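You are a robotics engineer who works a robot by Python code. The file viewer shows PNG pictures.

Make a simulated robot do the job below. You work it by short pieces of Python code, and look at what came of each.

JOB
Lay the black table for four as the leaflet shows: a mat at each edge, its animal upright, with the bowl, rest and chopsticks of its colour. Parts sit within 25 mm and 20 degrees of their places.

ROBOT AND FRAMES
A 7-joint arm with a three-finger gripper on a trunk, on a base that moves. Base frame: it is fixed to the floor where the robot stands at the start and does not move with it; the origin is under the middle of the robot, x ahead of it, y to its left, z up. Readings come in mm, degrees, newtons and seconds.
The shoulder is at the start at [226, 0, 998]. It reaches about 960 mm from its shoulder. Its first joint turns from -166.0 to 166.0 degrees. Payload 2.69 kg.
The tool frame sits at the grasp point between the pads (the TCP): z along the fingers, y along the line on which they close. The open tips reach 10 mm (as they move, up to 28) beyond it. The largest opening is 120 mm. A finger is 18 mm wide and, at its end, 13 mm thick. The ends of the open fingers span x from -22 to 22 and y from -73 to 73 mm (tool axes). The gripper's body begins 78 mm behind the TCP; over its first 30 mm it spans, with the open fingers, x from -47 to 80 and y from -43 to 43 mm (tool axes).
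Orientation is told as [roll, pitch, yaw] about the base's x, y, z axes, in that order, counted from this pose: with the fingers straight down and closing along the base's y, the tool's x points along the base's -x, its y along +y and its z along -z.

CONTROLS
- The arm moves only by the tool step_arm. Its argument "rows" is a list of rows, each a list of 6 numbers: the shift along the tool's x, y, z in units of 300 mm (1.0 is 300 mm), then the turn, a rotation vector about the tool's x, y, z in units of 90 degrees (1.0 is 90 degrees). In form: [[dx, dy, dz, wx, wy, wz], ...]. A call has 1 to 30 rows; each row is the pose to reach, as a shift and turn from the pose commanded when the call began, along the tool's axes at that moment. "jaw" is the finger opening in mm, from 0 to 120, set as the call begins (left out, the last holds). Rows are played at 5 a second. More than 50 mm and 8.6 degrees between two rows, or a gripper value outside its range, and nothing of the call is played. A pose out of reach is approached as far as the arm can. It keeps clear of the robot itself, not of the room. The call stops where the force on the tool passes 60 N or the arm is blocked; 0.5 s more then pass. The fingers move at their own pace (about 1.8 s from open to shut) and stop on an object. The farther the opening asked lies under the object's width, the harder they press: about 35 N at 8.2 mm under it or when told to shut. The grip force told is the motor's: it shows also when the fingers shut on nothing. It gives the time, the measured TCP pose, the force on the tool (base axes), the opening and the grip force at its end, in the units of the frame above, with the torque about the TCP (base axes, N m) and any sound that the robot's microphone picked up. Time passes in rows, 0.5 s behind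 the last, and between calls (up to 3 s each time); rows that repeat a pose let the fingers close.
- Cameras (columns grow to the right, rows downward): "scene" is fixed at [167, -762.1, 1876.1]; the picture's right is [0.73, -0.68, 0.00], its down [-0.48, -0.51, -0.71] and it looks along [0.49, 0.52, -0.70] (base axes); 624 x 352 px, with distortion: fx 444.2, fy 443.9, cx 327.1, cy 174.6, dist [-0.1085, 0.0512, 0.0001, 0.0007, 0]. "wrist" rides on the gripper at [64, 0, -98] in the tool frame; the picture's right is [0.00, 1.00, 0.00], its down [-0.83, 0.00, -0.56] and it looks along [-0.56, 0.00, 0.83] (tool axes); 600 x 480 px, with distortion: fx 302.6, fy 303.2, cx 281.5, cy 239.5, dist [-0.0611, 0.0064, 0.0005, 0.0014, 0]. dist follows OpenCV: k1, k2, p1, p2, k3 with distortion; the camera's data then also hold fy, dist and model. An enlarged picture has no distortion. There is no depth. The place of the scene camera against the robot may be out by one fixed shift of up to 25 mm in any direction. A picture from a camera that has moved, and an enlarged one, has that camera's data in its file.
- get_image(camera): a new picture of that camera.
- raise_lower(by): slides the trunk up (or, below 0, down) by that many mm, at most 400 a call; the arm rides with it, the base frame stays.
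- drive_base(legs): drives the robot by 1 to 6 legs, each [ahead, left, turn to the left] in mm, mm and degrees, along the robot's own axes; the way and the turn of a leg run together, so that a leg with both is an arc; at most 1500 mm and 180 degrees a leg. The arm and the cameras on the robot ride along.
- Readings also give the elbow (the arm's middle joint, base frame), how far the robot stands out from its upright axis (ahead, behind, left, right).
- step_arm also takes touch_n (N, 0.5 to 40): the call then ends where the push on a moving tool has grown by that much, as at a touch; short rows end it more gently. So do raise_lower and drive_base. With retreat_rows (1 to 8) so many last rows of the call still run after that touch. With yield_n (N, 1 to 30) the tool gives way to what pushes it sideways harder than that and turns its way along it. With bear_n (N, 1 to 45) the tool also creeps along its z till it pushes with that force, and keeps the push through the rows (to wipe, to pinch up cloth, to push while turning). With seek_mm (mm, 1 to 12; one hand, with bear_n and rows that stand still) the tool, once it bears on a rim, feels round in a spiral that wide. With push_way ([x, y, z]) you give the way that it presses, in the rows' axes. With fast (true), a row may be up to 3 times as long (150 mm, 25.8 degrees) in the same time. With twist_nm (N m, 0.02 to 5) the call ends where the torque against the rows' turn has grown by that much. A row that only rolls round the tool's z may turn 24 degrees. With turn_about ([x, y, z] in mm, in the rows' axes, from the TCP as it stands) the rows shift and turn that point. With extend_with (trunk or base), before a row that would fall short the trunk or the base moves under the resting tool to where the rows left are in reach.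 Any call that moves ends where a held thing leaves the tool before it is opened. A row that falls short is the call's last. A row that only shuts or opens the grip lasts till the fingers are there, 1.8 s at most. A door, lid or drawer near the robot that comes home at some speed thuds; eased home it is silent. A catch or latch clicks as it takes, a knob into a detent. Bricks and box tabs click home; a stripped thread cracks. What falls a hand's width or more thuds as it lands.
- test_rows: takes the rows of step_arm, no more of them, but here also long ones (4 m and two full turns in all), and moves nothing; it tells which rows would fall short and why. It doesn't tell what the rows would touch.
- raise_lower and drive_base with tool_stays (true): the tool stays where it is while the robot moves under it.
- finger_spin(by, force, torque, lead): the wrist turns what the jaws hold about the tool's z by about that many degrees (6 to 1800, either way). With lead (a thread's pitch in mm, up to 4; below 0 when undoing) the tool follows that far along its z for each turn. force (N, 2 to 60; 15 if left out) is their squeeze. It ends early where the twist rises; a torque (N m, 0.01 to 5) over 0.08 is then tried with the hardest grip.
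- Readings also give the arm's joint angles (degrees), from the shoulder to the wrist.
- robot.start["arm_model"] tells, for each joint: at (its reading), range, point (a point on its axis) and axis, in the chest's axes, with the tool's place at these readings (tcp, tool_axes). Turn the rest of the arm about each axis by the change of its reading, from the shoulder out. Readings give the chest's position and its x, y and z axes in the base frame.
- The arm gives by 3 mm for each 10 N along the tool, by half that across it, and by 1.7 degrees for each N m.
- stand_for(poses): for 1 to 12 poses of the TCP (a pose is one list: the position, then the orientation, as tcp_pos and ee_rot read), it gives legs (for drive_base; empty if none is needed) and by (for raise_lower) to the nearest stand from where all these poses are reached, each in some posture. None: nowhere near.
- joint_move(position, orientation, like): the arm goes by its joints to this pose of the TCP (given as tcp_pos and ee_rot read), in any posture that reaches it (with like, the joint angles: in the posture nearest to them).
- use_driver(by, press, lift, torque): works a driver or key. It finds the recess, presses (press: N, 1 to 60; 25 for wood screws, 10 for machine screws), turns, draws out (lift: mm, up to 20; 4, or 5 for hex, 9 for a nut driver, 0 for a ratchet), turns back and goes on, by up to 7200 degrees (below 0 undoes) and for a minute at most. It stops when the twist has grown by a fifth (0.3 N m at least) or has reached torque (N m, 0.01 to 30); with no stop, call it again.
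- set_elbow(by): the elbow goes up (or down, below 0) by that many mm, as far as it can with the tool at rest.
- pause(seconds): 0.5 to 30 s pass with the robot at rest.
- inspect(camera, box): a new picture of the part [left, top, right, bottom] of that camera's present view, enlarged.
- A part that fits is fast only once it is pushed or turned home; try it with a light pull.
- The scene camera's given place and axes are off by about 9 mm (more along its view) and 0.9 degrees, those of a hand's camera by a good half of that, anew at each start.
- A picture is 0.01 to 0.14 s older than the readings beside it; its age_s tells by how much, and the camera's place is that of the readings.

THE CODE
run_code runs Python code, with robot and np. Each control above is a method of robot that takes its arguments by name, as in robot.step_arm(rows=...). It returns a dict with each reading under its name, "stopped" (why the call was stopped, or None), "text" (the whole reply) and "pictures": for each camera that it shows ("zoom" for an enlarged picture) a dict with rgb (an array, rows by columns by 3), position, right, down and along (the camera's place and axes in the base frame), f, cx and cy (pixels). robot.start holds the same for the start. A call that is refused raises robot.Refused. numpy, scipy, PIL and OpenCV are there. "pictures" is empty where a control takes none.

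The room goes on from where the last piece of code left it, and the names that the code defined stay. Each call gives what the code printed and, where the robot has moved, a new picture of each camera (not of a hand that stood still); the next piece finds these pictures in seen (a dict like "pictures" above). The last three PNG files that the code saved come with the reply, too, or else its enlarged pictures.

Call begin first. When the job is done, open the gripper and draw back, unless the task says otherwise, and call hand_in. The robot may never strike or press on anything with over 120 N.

Request:
begin()

```text
The code runs in /workdir/runs/start0.
clock: 0.0
tcp_pos: [411.1, 281.5, 967.3]
ee_rot: [-0.1, 0.1, 0.0]
force: [0.1, 0.9, 0.2]
torque: [-0.01, 0.01, -0.02]
opening: 119.9
finger_force: 0.1
joint angles: [10.1, 104.8, -61.9, 125.3, -61.1, 102.9, -57.8]
elbow: [569.7, -32.6, 1104.0]
trunk travel left (down, up): [-575.0, 38.0]
robot x, y, heading: [5.6, -1.1, 0.4]
stands out: [645.0, 306.0, 362.0, 306.0]
chest position: [126.9, 0.1, 998.3]
chest axes: [[1.0, 0.0, 0.0], [0.0, 1.0, 0.0], [0.0, 0.0, 1.0]]
at 0 s; pictures: scene, wrist
```

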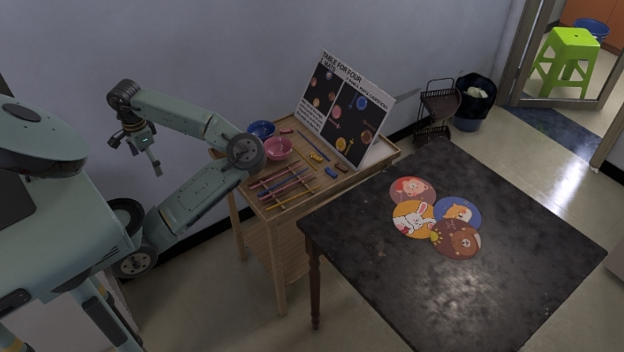

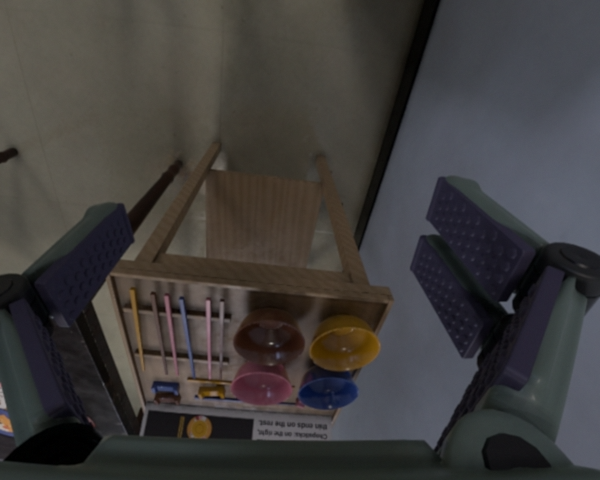

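```python
print(robot.start.keys())
for k,v in robot.start.items():
    if k not in('pictures',): print(k, v)
for k,v in robot.start['pictures'].items():
    print(k,{a:b for a,b in v.items() if a!='rgb'})
r=robot.inspect(camera='scene',box=[285,40,405,180])
r=robot.inspect(camera='scene',box=[225,105,365,225])
r=robot.inspect(camera='scene',box=[375,165,495,270])
```

```text
dict_keys(['stopped', 'text', 'clock', 'tcp_pos', 'ee_rot', 'force', 'torque', 'opening', 'finger_force', 'joint angles', 'elbow', 'trunk travel left (down, up)', 'robot x, y, heading', 'stands out', 'chest position', 'chest axes', 'pictures', 'arm_model'])
stopped None
text clock: 0.0
tcp_pos: [411.1, 281.5, 967.3]
ee_rot: [-0.1, 0.1, 0.0]
force: [0.1, 0.9, 0.2]
torque: [-0.01, 0.01, -0.02]
opening: 119.9
finger_force: 0.1
joint angles: [10.1, 104.8, -61.9, 125.3, -61.1, 102.9, -57.8]
elbow: [569.7, -32.6, 1104.0]
trunk travel left (down, up): [-575.0, 38.0]
robot x, y, heading: [5.6, -1.1, 0.4]
stands out: [645.0, 306.0, 362.0, 306.0]
chest position: [126.9, 0.1, 998.3]
chest axes: [[1.0, 0.0, 0.0], [0.0, 1.0, 0.0], [0.0, 0.0, 1.0]]
clock 0.0
tcp_pos [411.1, 281.5, 967.3]
ee_rot [-0.1, 0.1, 0.0]
force [0.1, 0.9, 0.2]
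torque [-0.01, 0.01, -0.02]
opening 119.9
finger_force 0.1
joint angles [10.1, 104.8, -61.9, 125.3, -61.1, 102.9, -57.8]
elbow [569.7, -32.6, 1104.0]
trunk travel left (down, up) [-575.0, 38.0]
robot x, y, heading [5.6, -1.1, 0.4]
stands out [645.0, 306.0, 362.0, 306.0]
chest position [126.9, 0.1, 998.3]
chest axes [[1.0, 0.0, 0.0], [0.0, 1.0, 0.0], [0.0, 0.0, 1.0]]
arm_model {'at': [10.14, 104.83, -61.94, 125.28, -61.11, 102.91, -57.81], 'range': [[-164.0, 164.0], [-66.0, 124.0], [-147.0, 147.0], [2.0, 147.0], [-164.0, 164.0], [-115.0, 115.0], [-172.0, 172.0]], 'point': [[100.0, 0.0, 100.0], [100.0, 0.0, 0.0], [202.8, -18.4, 27.6], [443.9, -29.9, 108.2], [412.2, 78.4, 150.5], [285.0, 280.3, 205.2], [285.0, 280.3, 135.2]], 'axis': [[0.0, 0.0, -1.0], [-0.176, -0.9844, 0.0], [0.9516, -0.1702, 0.2559], [-0.3051, -0.4232, 0.8531], [-0.5195, 0.8247, 0.2233], [-0.8462, -0.5329, -0.0006], [0.0006, 0.0002, -1.0]], 'slides': [False, False, False, False, False, False, False], 'tcp': [285.1, 280.3, -30.2], 'tool_axes': [[-1.0, -0.0001, -0.0006], [-0.0001, 1.0, 0.0002], [0.0006, 0.0002, -1.0]]}
scene {'position': array([ 167. , -762.1, 1876.1]), 'right': array([ 0.7288, -0.6848,  0.    ]), 'down': array([-0.4826, -0.5136, -0.7095]), 'along': array([ 0.4858,  0.517 , -0.7047]), 'f': 444.2, 'cx': 327.1, 'cy': 174.6, 'fy': 443.9, 'dist': array([-1.085e-01,  5.120e-02,  1.000e-04,  7.000e-04,  0.000e+00]), 'model': 'radial', 'age_s': 0.028}
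wrist {'position': array([ 347.6,  281.1, 1065.2]), 'right': array([-0.0063,  1.    ,  0.    ]), 'down': array([0.831 , 0.0053, 0.5563]), 'along': array([ 0.5563,  0.0036, -0.831 ]), 'f': 302.6, 'cx': 281.5, 'cy': 239.5, 'fy': 303.2, 'dist': array([-0.0611,  0.0064,  0.0005,  0.0014,  0.    ]), 'model': 'radial', 'age_s': 0.052}
at 0 s; pictures: 002_zoom.png, 003_zoom.png, 004_zoom.png
```

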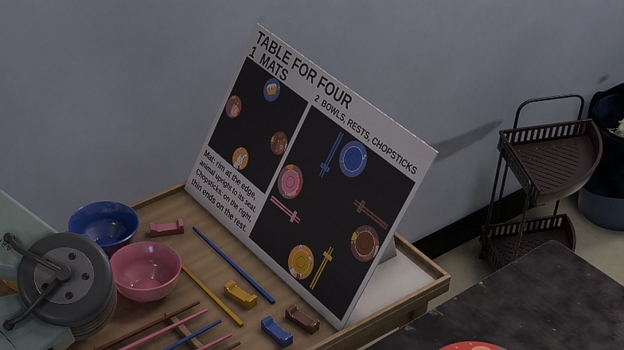

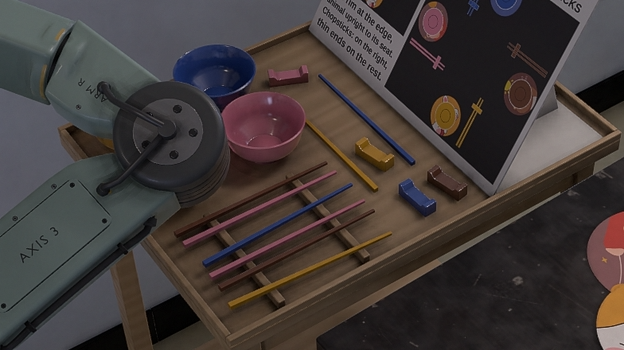

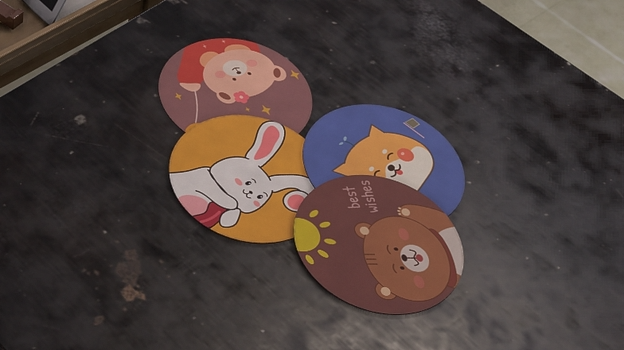

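```python
from PIL import Image
import cv2
def show(img,name,scale=2):
    im=Image.fromarray(np.asarray(img).astype(np.uint8))
    if scale!=1: im=im.resize((int(im.width*scale),int(im.height*scale)),Image.LANCZOS)
    im.save(name)
r=robot.inspect(camera='scene',box=[290,45,394,105]); z=r['pictures']['zoom']; print(z['rgb'].shape,{a:b for a,b in z.items() if a!='rgb'}); show(z['rgb'],'a.png')
r=robot.inspect(camera='scene',box=[290,80,394,138]); show(r['pictures']['zoom']['rgb'],'b.png')
r=robot.inspect(camera='scene',box=[290,112,394,171]); show(r['pictures']['zoom']['rgb'],'c.png')
```

```text
(350, 624, 3) {'position': array([ 167. , -762.1, 1876.1]), 'right': array([ 0.7288, -0.6848,  0.    ]), 'down': array([-0.4826, -0.5136, -0.7095]), 'along': array([ 0.4858,  0.517 , -0.7047]), 'f': 2535.4, 'cx': 226.1, 'cy': 748.5, 'age_s': 0.028}
at 0 s; pictures: a.png, b.png, c.png
```

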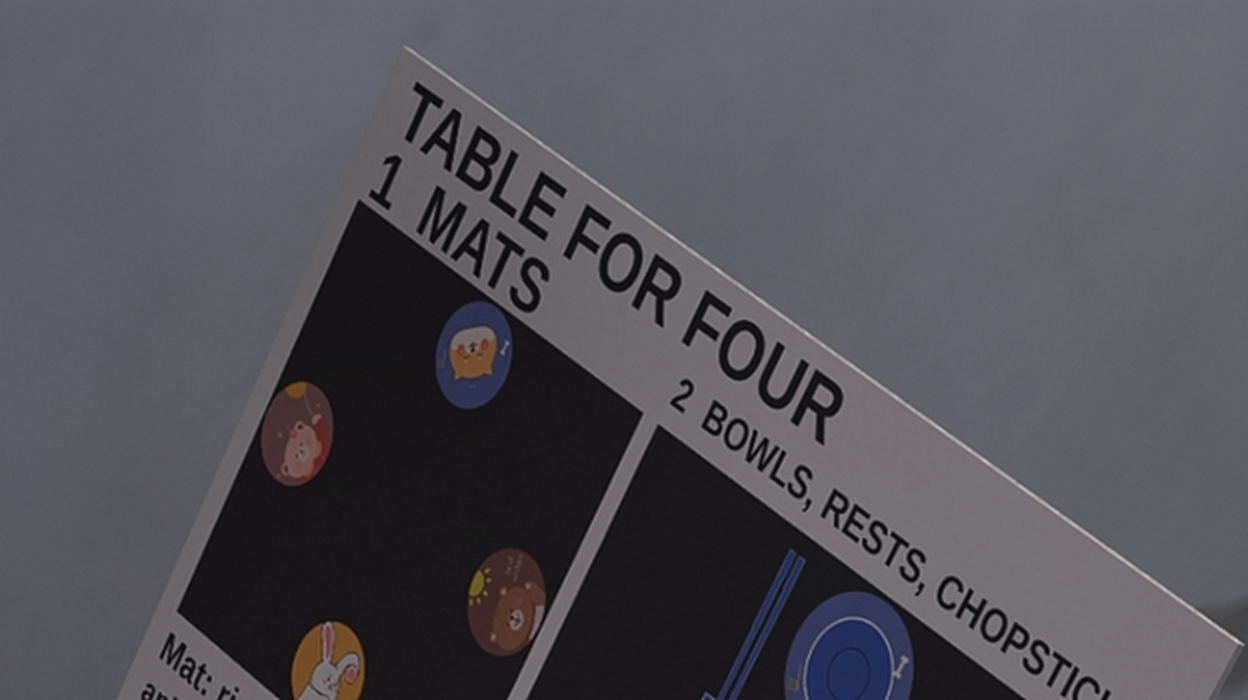

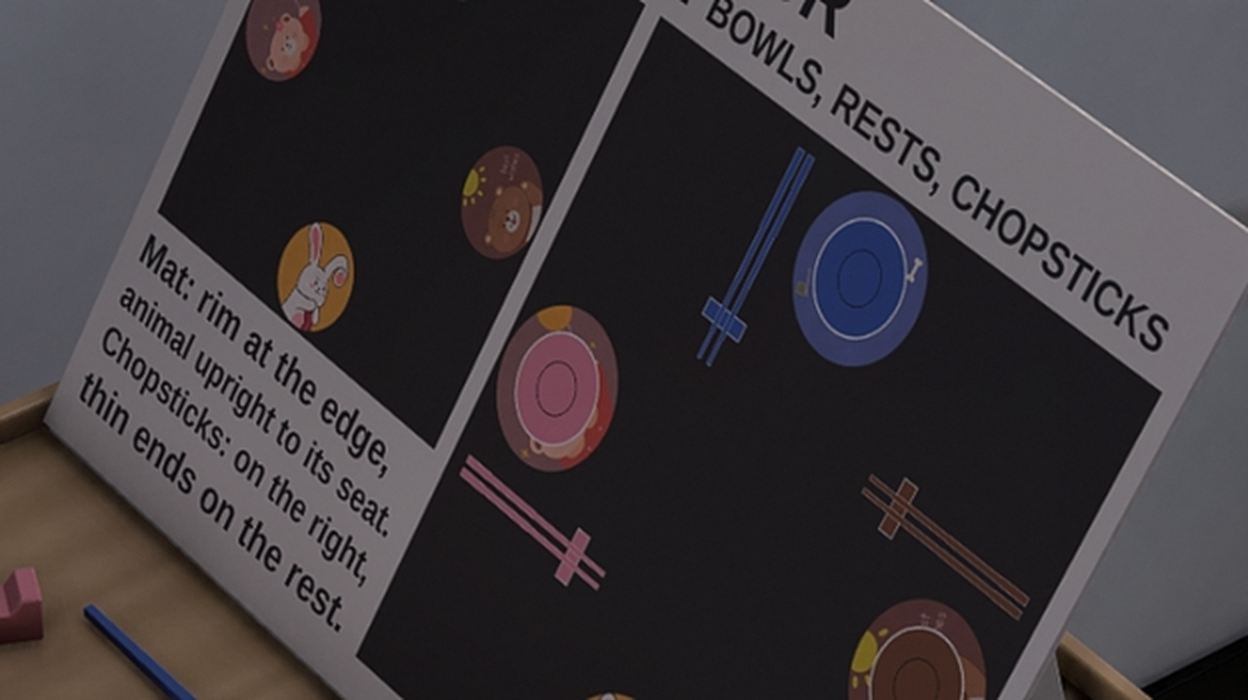

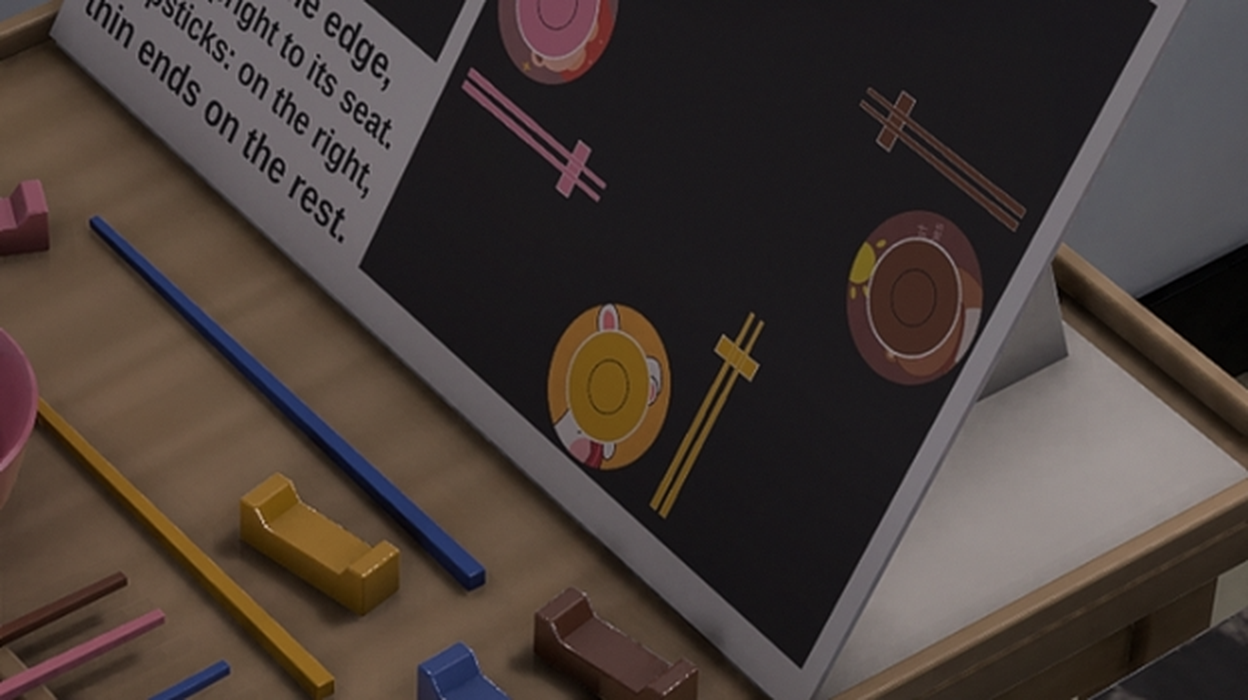

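```python
import time
from scipy.spatial.transform import Rotation as Rot
np.set_printoptions(precision=1,suppress=True,linewidth=160)
def Kof(p): return np.array([[p['f'],0,p['cx']],[0,p.get('fy',p['f']),p['cy']],[0,0,1.]])
def Dof(p): return np.array(p['dist'],float) if p.get('dist') is not None else np.zeros(5)
def Rof(p):
    R=np.array([p['right'],p['down'],p['along']],float).T
    u,s,vt=np.linalg.svd(R); return u@vt
def rays(p,uv):
    uv=np.array(uv,float).reshape(-1,1,2)
    n=cv2.undistortPointsIter(uv,Kof(p),Dof(p),None,None,(cv2.TERM_CRITERIA_COUNT|cv2.TERM_CRITERIA_EPS,50,1e-9)).reshape(-1,2)
    d=np.c_[n,np.ones(len(n))]@Rof(p).T
    return d/np.linalg.norm(d,axis=1)[:,None]
def onz(p,uv,z):
    d=rays(p,uv); o=np.array(p['position'],float)
    t=(z-o[2])/d[:,2]
    return o+d*t[:,None]
def proj(p,P):
    P=np.array(P,float).reshape(-1,3)
    c=(P-np.array(p['position']))@Rof(p)
    uv,_=cv2.projectPoints(c,np.zeros(3),np.zeros(3),Kof(p),Dof(p))
    return uv.reshape(-1,2)
def tri(obs):
    A=np.zeros((3,3));b=np.zeros(3)
    L=[]
    for p,uv in obs:
        d=rays(p,uv)[0];o=np.array(p['position']);M=np.eye(3)-np.outer(d,d);A+=M;b+=M@o;L.append((M,o))
    X=np.linalg.solve(A,b)
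    return X,[float(np.linalg.norm(M@(X-o))) for M,o in L]
S0=robot.start['pictures']['scene'];W0=robot.start['pictures']['wrist']
show(S0['rgb'],'a.png',2.5);show(W0['rgb'],'b.png',2)
for z in (700,750,800):
    print(z,onz(S0,[[297,222],[441,137],[607,252]],z))
print(tri([(S0,[280,148]),(W0,[262,382])]),tri([(S0,[261,129]),(W0,[328,388])]))
```

```text
700 [[ 746.6    4.1  700. ]
 [1472.8  -61.   700. ]
 [1402.7 -796.6  700. ]]
750 [[ 722.   -28.4  750. ]
 [1417.3  -90.8  750. ]
 [1350.2 -795.2  750. ]]
800 [[ 697.3  -61.   800. ]
 [1361.8 -120.6  800. ]
 [1297.7 -793.7  800. ]]
(array([882.3, 256.7, 766.3]), [18.33006726790589, 18.330067267905836]) (array([892. , 381.6, 774.8]), [21.40859904000795, 21.408599040007985])
at 0 s; pictures: a.png, b.png
```

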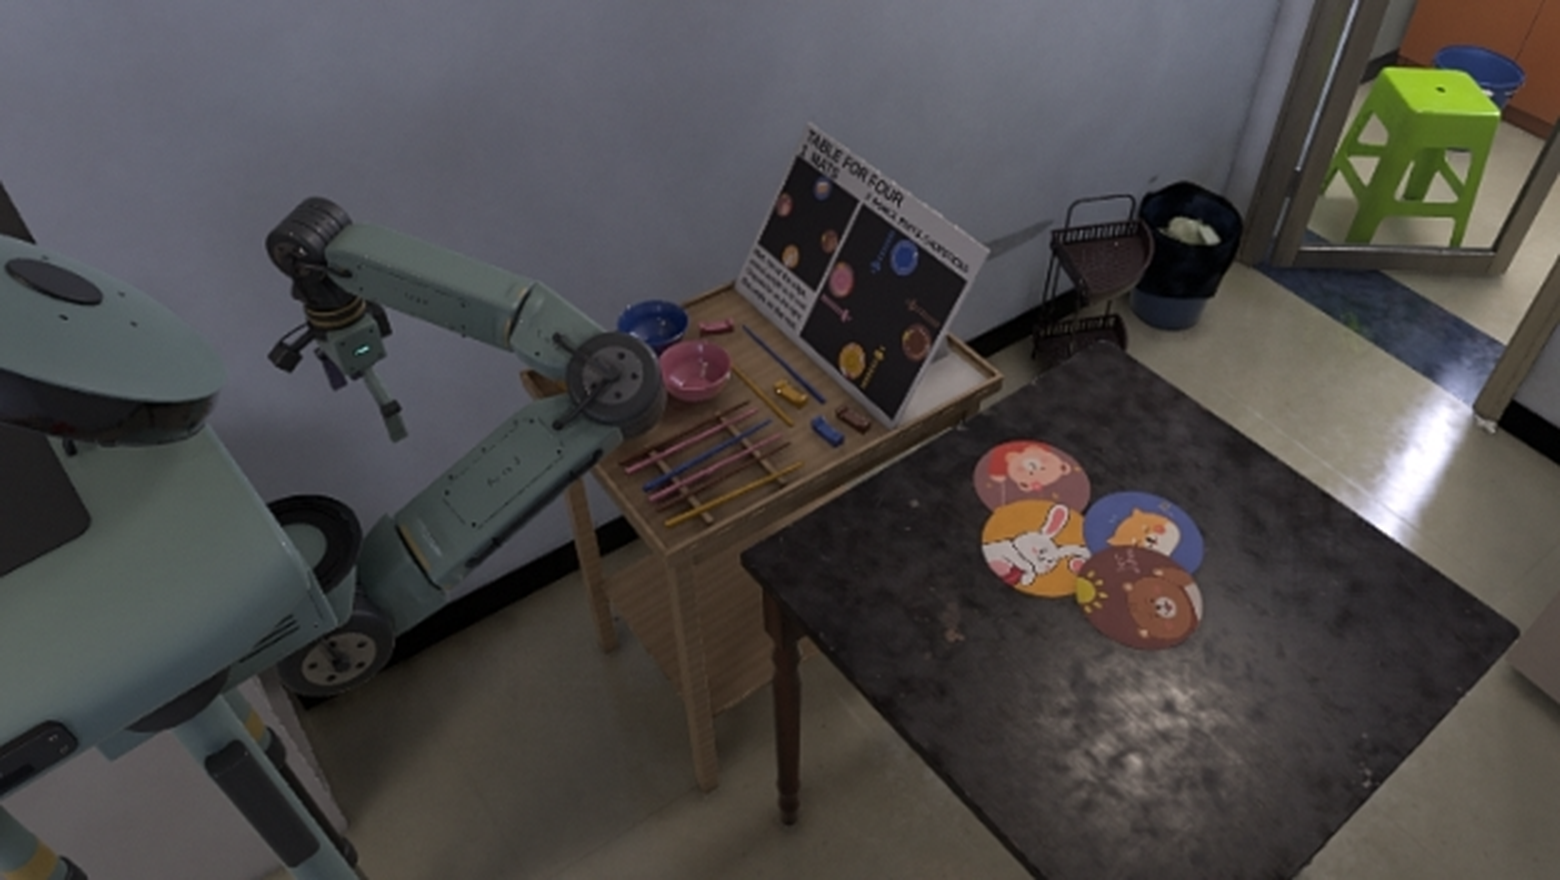

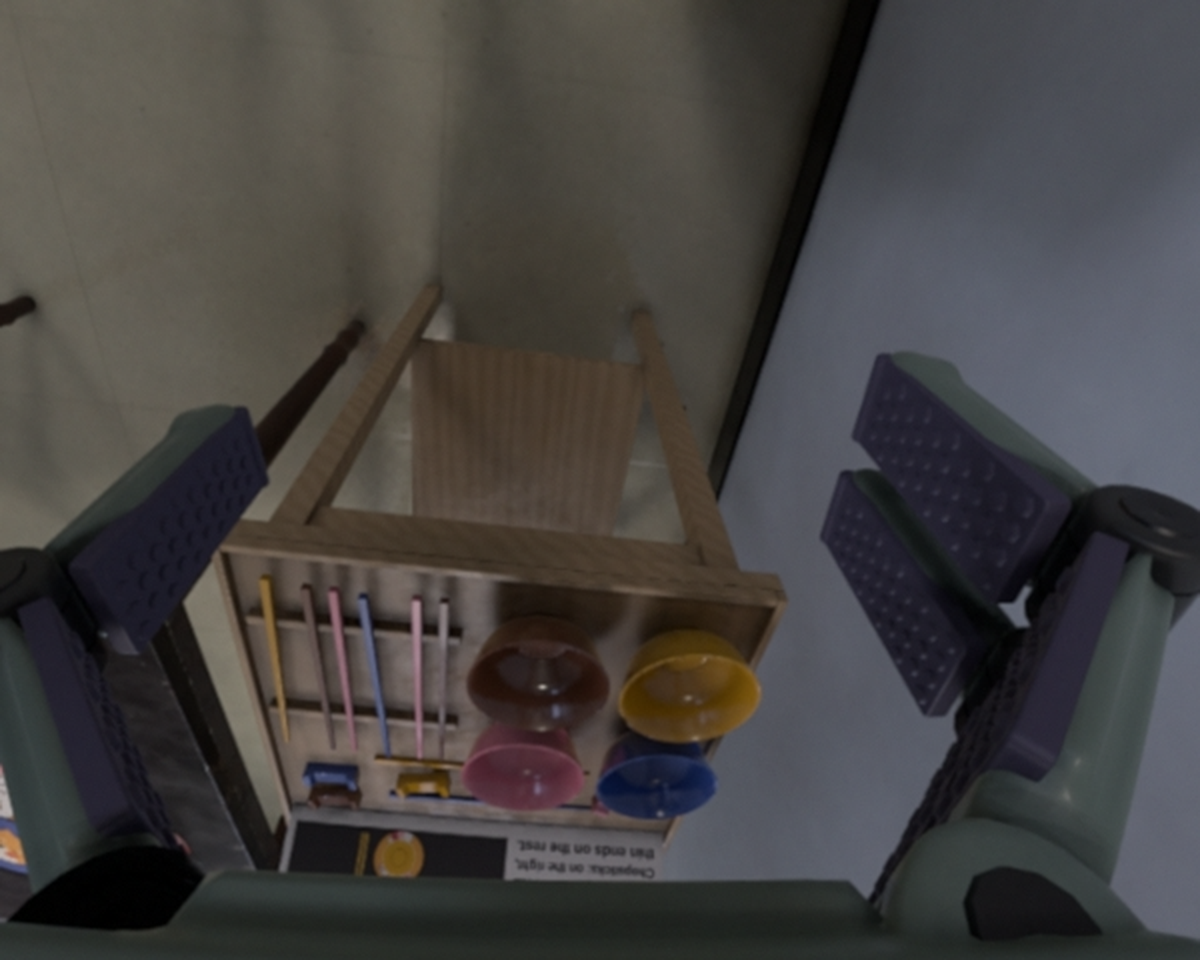

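```python
def mosaic(cam,base,P,boxes):
    # P: HxWx3 world points ; sample from zoom pictures
    out=np.zeros(P.shape,np.float32);w=np.zeros(P.shape[:2],np.float32)
    for z in boxes:
        c=(P.reshape(-1,3)-np.array(z['position']))@Rof(z)
        u=(z['f']*c[:,0]/c[:,2]+z['cx']).reshape(P.shape[:2]).astype(np.float32)
        v=(z.get('fy',z['f'])*c[:,1]/c[:,2]+z['cy']).reshape(P.shape[:2]).astype(np.float32)
        H,W=z['rgb'].shape[:2]
        m=np.clip(np.minimum(np.minimum(u-1,W-2-u),np.minimum(v-1,H-2-v)),0,30)
        out+=cv2.remap(z['rgb'],u,v,cv2.INTER_CUBIC).astype(np.float32)*m[...,None];w+=m
    return (out/np.maximum(w,1e-6)[...,None]).clip(0,255).astype(np.uint8)
Z=[robot.inspect(camera='scene',box=b)['pictures']['zoom'] for b in ([290,45,394,105],[290,80,394,138],[290,112,394,171])]
def zr(z,uv): 
    uv=(np.array(uv,float)+.5)/2-.5
    return rays(z,uv)[0]
# corners of big panel: TL,TR,BR,BL
big=[zr(Z[1],[661,17]),zr(Z[1],[1162,393]),zr(Z[2],[802,668]),zr(Z[2],[359,267])]
small=[zr(Z[0],[359,199]),zr(Z[0],[643,413]),zr(Z[1],[435,449]),zr(Z[1],[159,212])]
def rect(c,N=900,m=40):
    Rz=Rof(Z[0]);n=np.array([(d@Rz)[:2]/(d@Rz)[2] for d in c])
    H=cv2.getPerspectiveTransform(np.float32([[m,m],[m+N,m],[m+N,m+N],[m,m+N]]),np.float32(n))
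    g=np.stack(np.meshgrid(np.arange(N+2*m),np.arange(N+2*m)),-1).astype(float)
    q=np.concatenate([g,np.ones(g.shape[:2]+(1,))],-1)@H.T
    q=q/q[...,2:]
    return mosaic(None,None,q@Rz.T*1000+Z[0]['position'],Z)
LB=rect(big);LS=rect(small)
show((LB*1.7).clip(0,255),'a.png',1);show((LS*1.7).clip(0,255),'b.png',1)
```

```text
at 0 s; pictures: a.png, b.png
```

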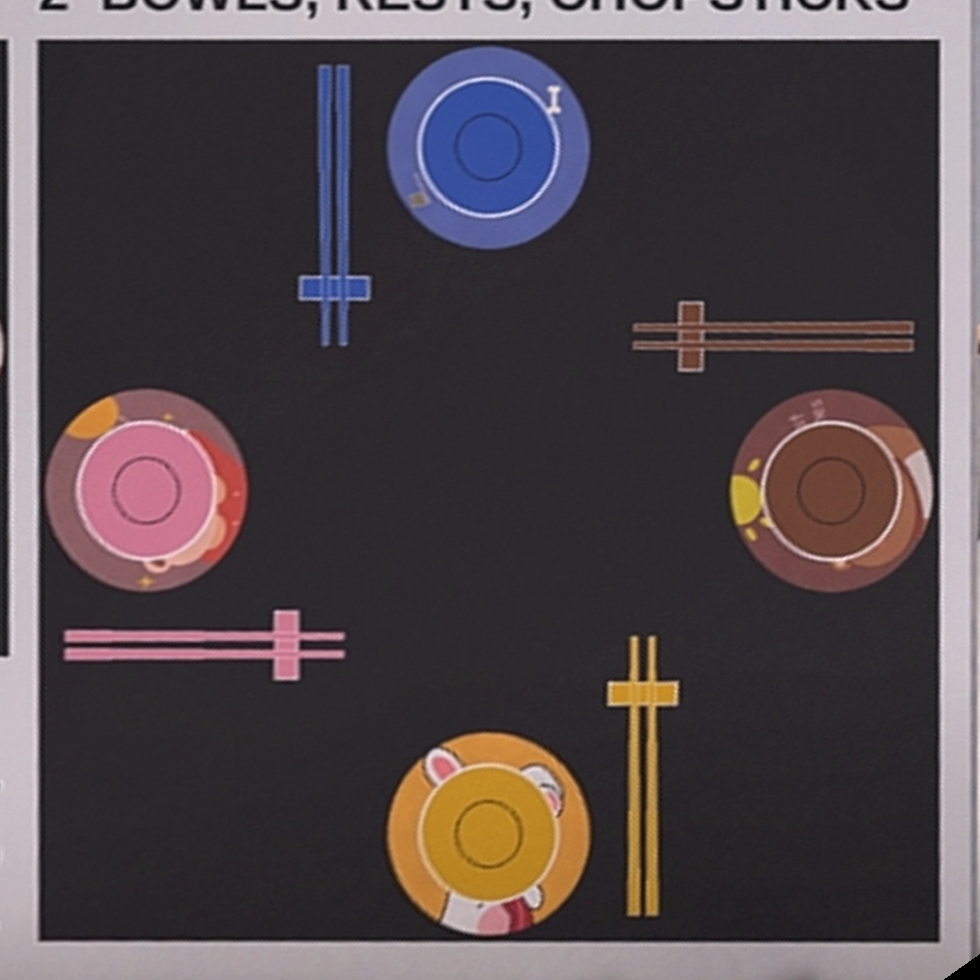

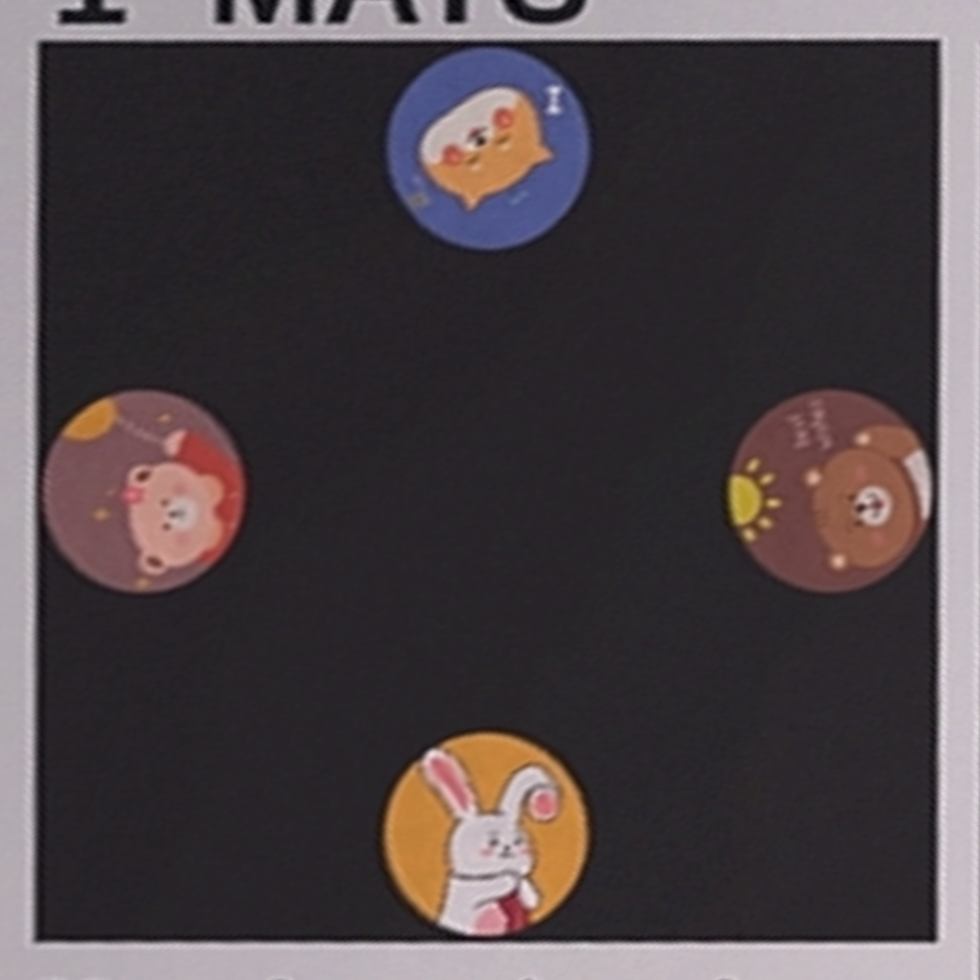

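```python
R0=np.diag([-1.,1,-1])
def RR(roll=0,pitch=0,yaw=0): return Rot.from_euler('xyz',[roll,pitch,yaw],degrees=True).as_matrix()@R0
def EE(R): return Rot.from_matrix(R@R0).as_euler('xyz',degrees=True)
ST={'r':robot.start}
def upd(r):
    ST['r']=r; return r
def cur():
    r=ST['r']; return np.array(r['tcp_pos'],float),RR(*r['ee_rot'])
def brief(r=None,tag=''):
    r=r or ST['r']
    print(tag,'t',r['clock'],'tcp',r['tcp_pos'],'rot',r['ee_rot'],'F',r['force'],'open',r['opening'],'ff',r['finger_force'],'stop',r['stopped'])
def full(): print(ST['r']['text'])
def torow(p,R,p0,R0_):
    return list(R0_.T@(np.array(p)-p0)/300)+list(Rot.from_matrix(R0_.T@R).as_rotvec(degrees=True)/90)
def path(wps,step=40,astep=7.5):
    p,R=cur();out=[]
    for q,Q in wps:
        q=p if q is None else np.array(q,float);Q=R if Q is None else Q
        rv=Rot.from_matrix(R.T@Q).as_rotvec()
        n=max(1,int(np.ceil(max(np.linalg.norm(q-p)/step,np.degrees(np.linalg.norm(rv))/astep))))
        for i in range(1,n+1): out.append((p+(q-p)*i/n,R@Rot.from_rotvec(rv*i/n).as_matrix()))
        p,R=q,Q
    return out
def test(wps,step=40,astep=7.5):
    P=path(wps,step,astep);p0,Rc=cur()
    if len(P)>30:
        idx=np.unique(np.linspace(0,len(P)-1,30).round().astype(int));P=[P[i] for i in idx]
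    r=robot.test_rows(rows=[torow(p,R,p0,Rc) for p,R in P]);return r['text']
print(test([([620,230,1000],RR(0,-15,-5))]))
print(test([([820,200,1000],RR(0,-15,-5))]))
print(robot.stand_for(poses=[[900,200,1000,0,-15,-5]])['text'])
print(RR(0,-15,0))
```

```text
every row is in reach
every row is in reach
legs: [[150.0, 0.0, 0.0]]
by: 0.0
[[-1.   0.   0.3]
 [ 0.   1.   0. ]
 [-0.3  0.  -1. ]]
at 0 s; pictures: scene, wrist
```

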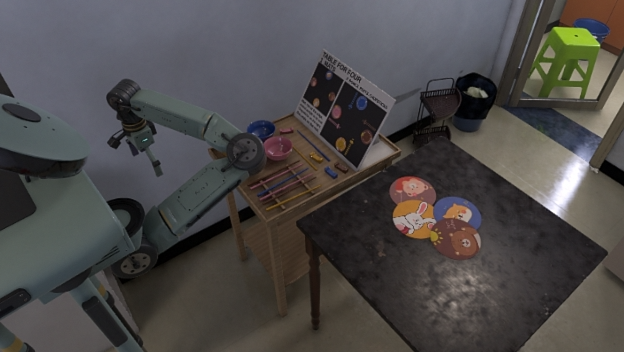

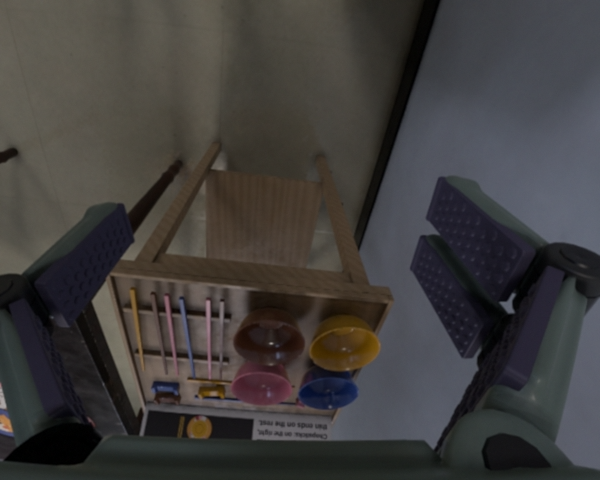

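```python
def go(wps,jaw=None,step=40,astep=7.5,hold=0,quiet=False,**kw):
    P=path(wps,step,astep);P+= [P[-1]]*hold
    r=None
    while P:
        p0,Rc=cur();chunk,P=P[:30],P[30:]
        a=dict(rows=[torow(p,R,p0,Rc) for p,R in chunk],**kw)
        if jaw is not None: a['jaw']=jaw;jaw=None
        r=upd(robot.step_arm(**a))
        if r['stopped']: break
    if not quiet or r['stopped']: brief(r)
    return r
def pic(cam='wrist'): return robot.get_image(camera=cam)['pictures'][cam]
def zoom(box,cam='wrist'): return robot.inspect(camera=cam,box=[int(x) for x in box])['pictures']['zoom']
r=go([([650,230,1000],RR(0,-10,-5))]);full()
V={};V['t1']=pic()
r=go([([820,200,1000],RR(0,-20,-5))]);full()
V['t2']=pic();show(V['t1']['rgb'],'a.png',2)
```

```text
t 2.0 tcp [647.0, 229.8, 999.1] rot [0.1, -9.9, -4.9] F [0.2, 0.9, 0.7] open 119.9 ff 0.0 stop None
clock: 2.0
tcp_pos: [647.0, 229.8, 999.1]
ee_rot: [0.1, -9.9, -4.9]
force: [0.2, 0.9, 0.7]
torque: [0.0, -0.01, 0.01]
opening: 119.9
finger_force: 0.0
joint angles: [24.0, 108.5, -69.1, 102.9, -76.8, 104.9, -92.3]
elbow: [547.3, -107.0, 1124.5]
joints allow a turn about the tool's z of: [270.0, -80.0]
trunk travel left (down, up): [-575.0, 38.0]
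robot x, y, heading: [5.6, -1.1, 0.4]
stands out: [679.0, 306.0, 313.0, 306.0]
chest position: [126.8, 0.2, 999.2]
chest axes: [[1.0, 0.0, 0.0], [0.0, 1.0, 0.0], [0.0, 0.0, 1.0]]
 t 3.5 tcp [822.4, 197.5, 1001.9] rot [-0.3, -20.0, -4.9] F [-0.1, 0.6, -0.3] open 119.9 ff 0.0 stop None
clock: 3.5
tcp_pos: [822.4, 197.5, 1001.9]
ee_rot: [-0.3, -20.0, -4.9]
force: [-0.1, 0.6, -0.3]
torque: [0.02, 0.01, 0.01]
opening: 119.9
finger_force: 0.0
joint angles: [20.5, 108.4, -77.5, 79.1, -92.4, 97.2, -115.9]
elbow: [558.1, -86.9, 1119.6]
joints allow a turn about the tool's z of: [290.0, -50.0]
trunk travel left (down, up): [-575.0, 38.0]
robot x, y, heading: [5.6, -1.1, 0.4]
stands out: [854.0, 306.0, 306.0, 306.0]
chest position: [126.7, 0.2, 999.2]
chest axes: [[1.0, 0.0, 0.0001], [0.0, 1.0, 0.0], [-0.0001, 0.0, 1.0]]
at 3 s; pictures: scene, wrist, a.png
```

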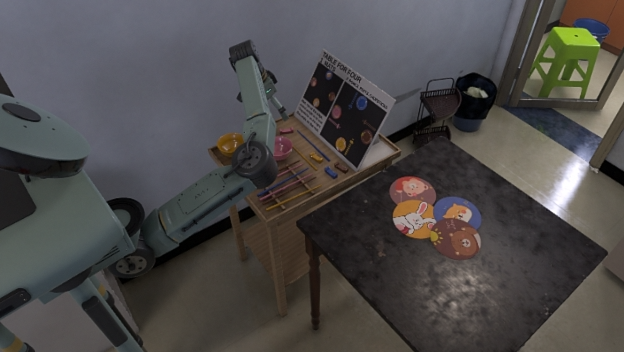

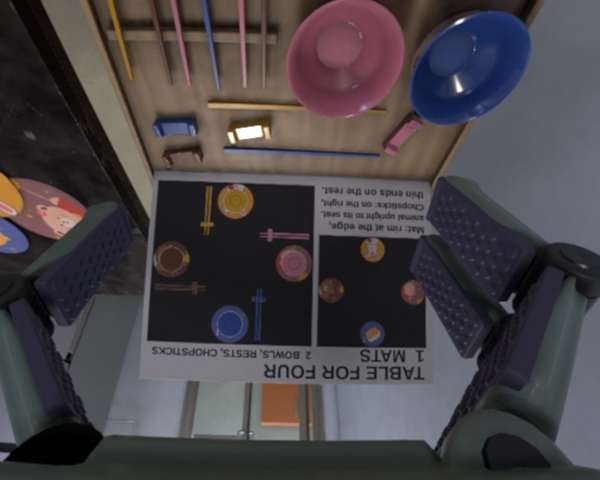

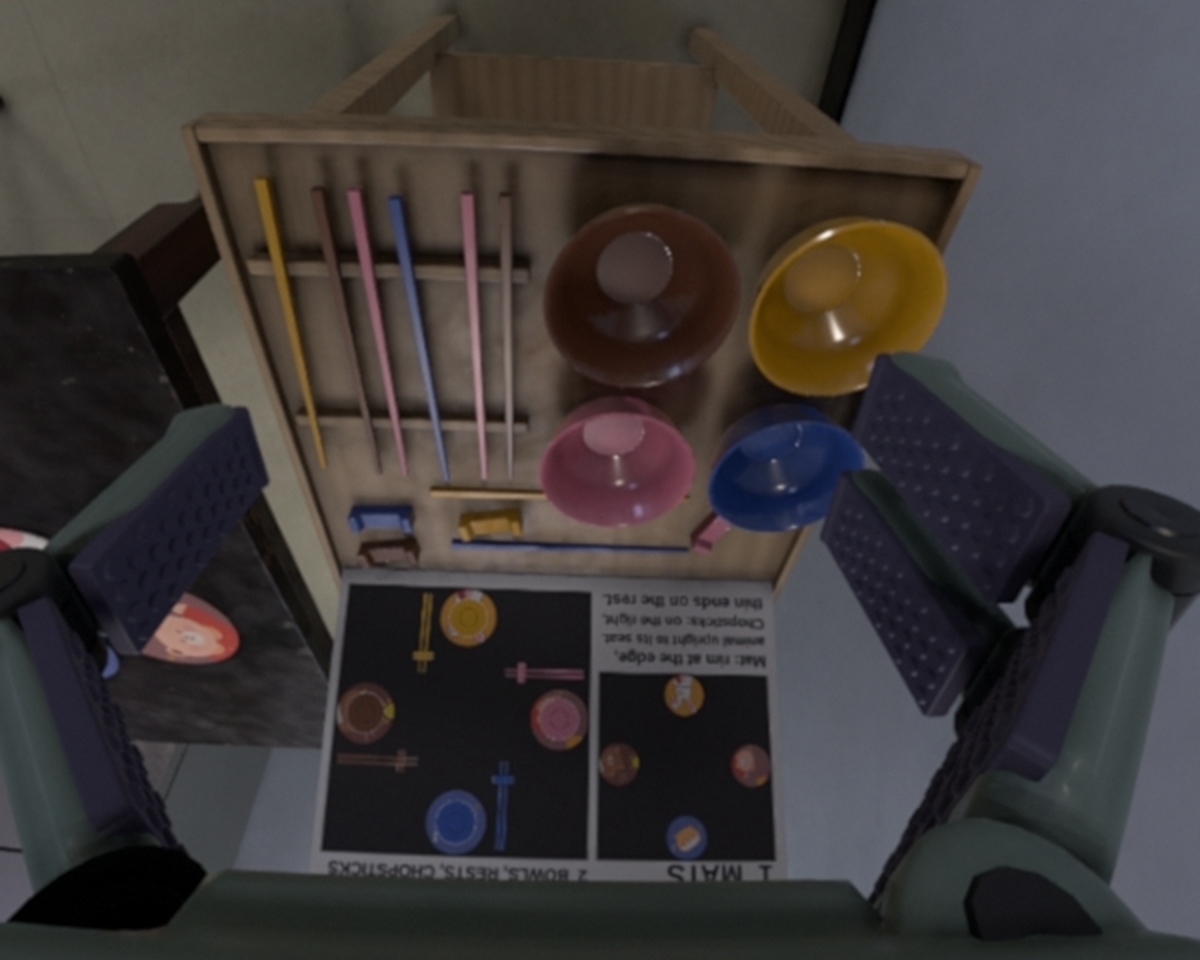

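```python
Zb=[zoom([140,170,240,270]),zoom([225,170,325,270]),zoom([140,260,240,355]),zoom([225,260,325,355])]
print(test([([870,285,960],RR(0,-25,-5))]))
r=go([([870,285,960],RR(0,-25,-5))],step=25)
V['t3']=pic()
```

```text
every row is in reach
 t 4.9 tcp [870.8, 284.0, 959.1] rot [0.2, -25.1, -5.3] F [0.3, -0.5, -0.2] open 119.9 ff 0.1 stop None
at 5 s; pictures: scene, wrist, 021_zoom.png, 022_zoom.png, 023_zoom.png
```

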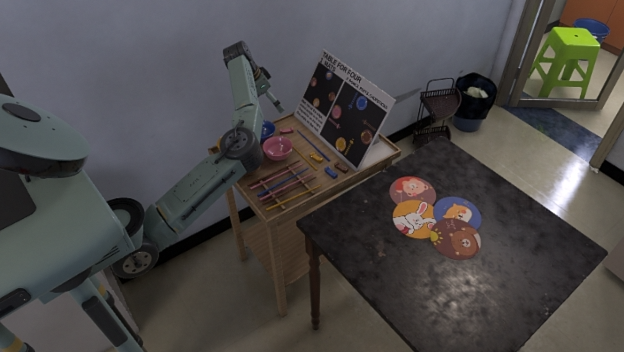

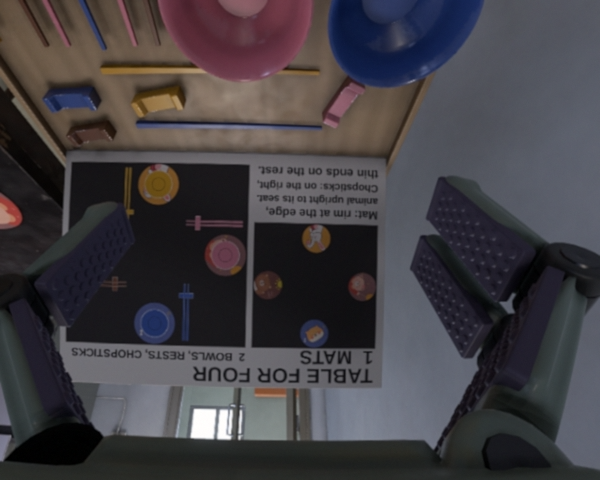

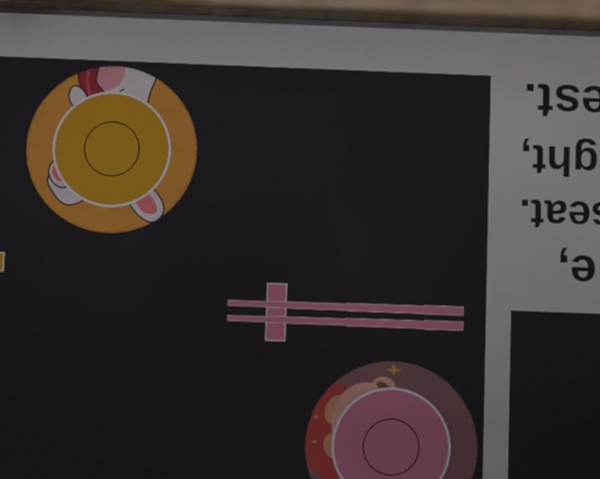

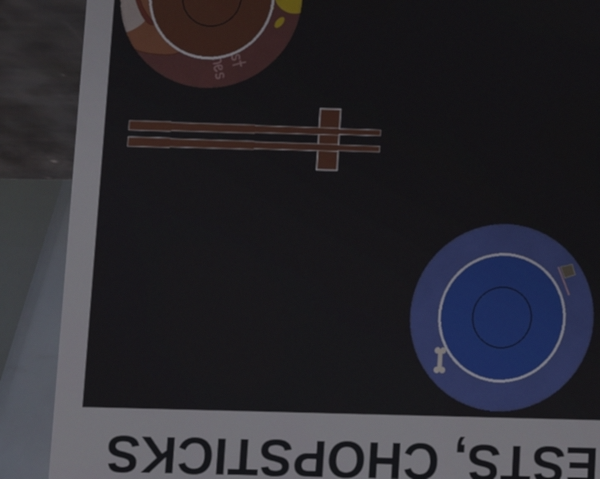

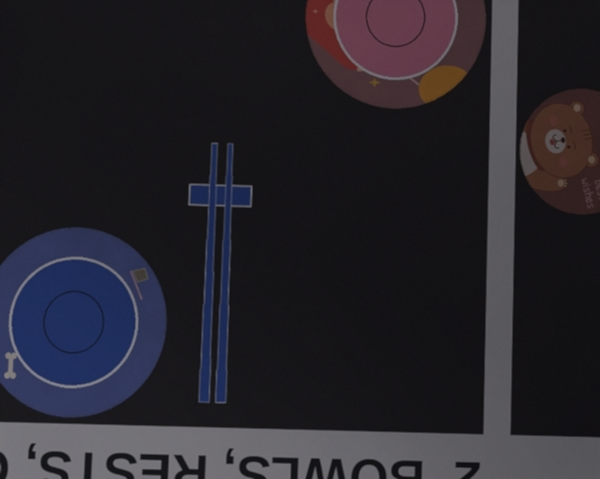

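```python
Zs=[zoom([245,215,325,295]),zoom([300,215,385,295]),zoom([245,275,325,355]),zoom([300,275,385,355])]
def rect2(p,corn,Zl,N=1200,m=40):
    c=rays(p,corn);Rz=Rof(Zl[0]);n=np.array([(d@Rz)[:2]/(d@Rz)[2] for d in c])
    H=cv2.getPerspectiveTransform(np.float32([[m,m],[m+N,m],[m+N,m+N],[m,m+N]]),np.float32(n))
    g=np.stack(np.meshgrid(np.arange(N+2*m),np.arange(N+2*m)),-1).astype(float)
    q=np.concatenate([g,np.ones(g.shape[:2]+(1,))],-1)@H.T
    q=q/q[...,2:]
    return mosaic(None,None,q@Rz.T*1000+Zl[0]['position'],Zl)
LS2=rect2(V['t3'],[[375.5,349],[251.5,346.5],[254,221.5],[377.5,225]],Zs)
LB2=rect2(V['t2'],[[311.5,345.5],[147,341],[159,180],[314.5,186]],Zb)
show((LS2*2.).clip(0,255),'a.png',1);show((LB2*2.).clip(0,255),'b.png',1)
```

```text
at 5 s; pictures: a.png, b.png
```

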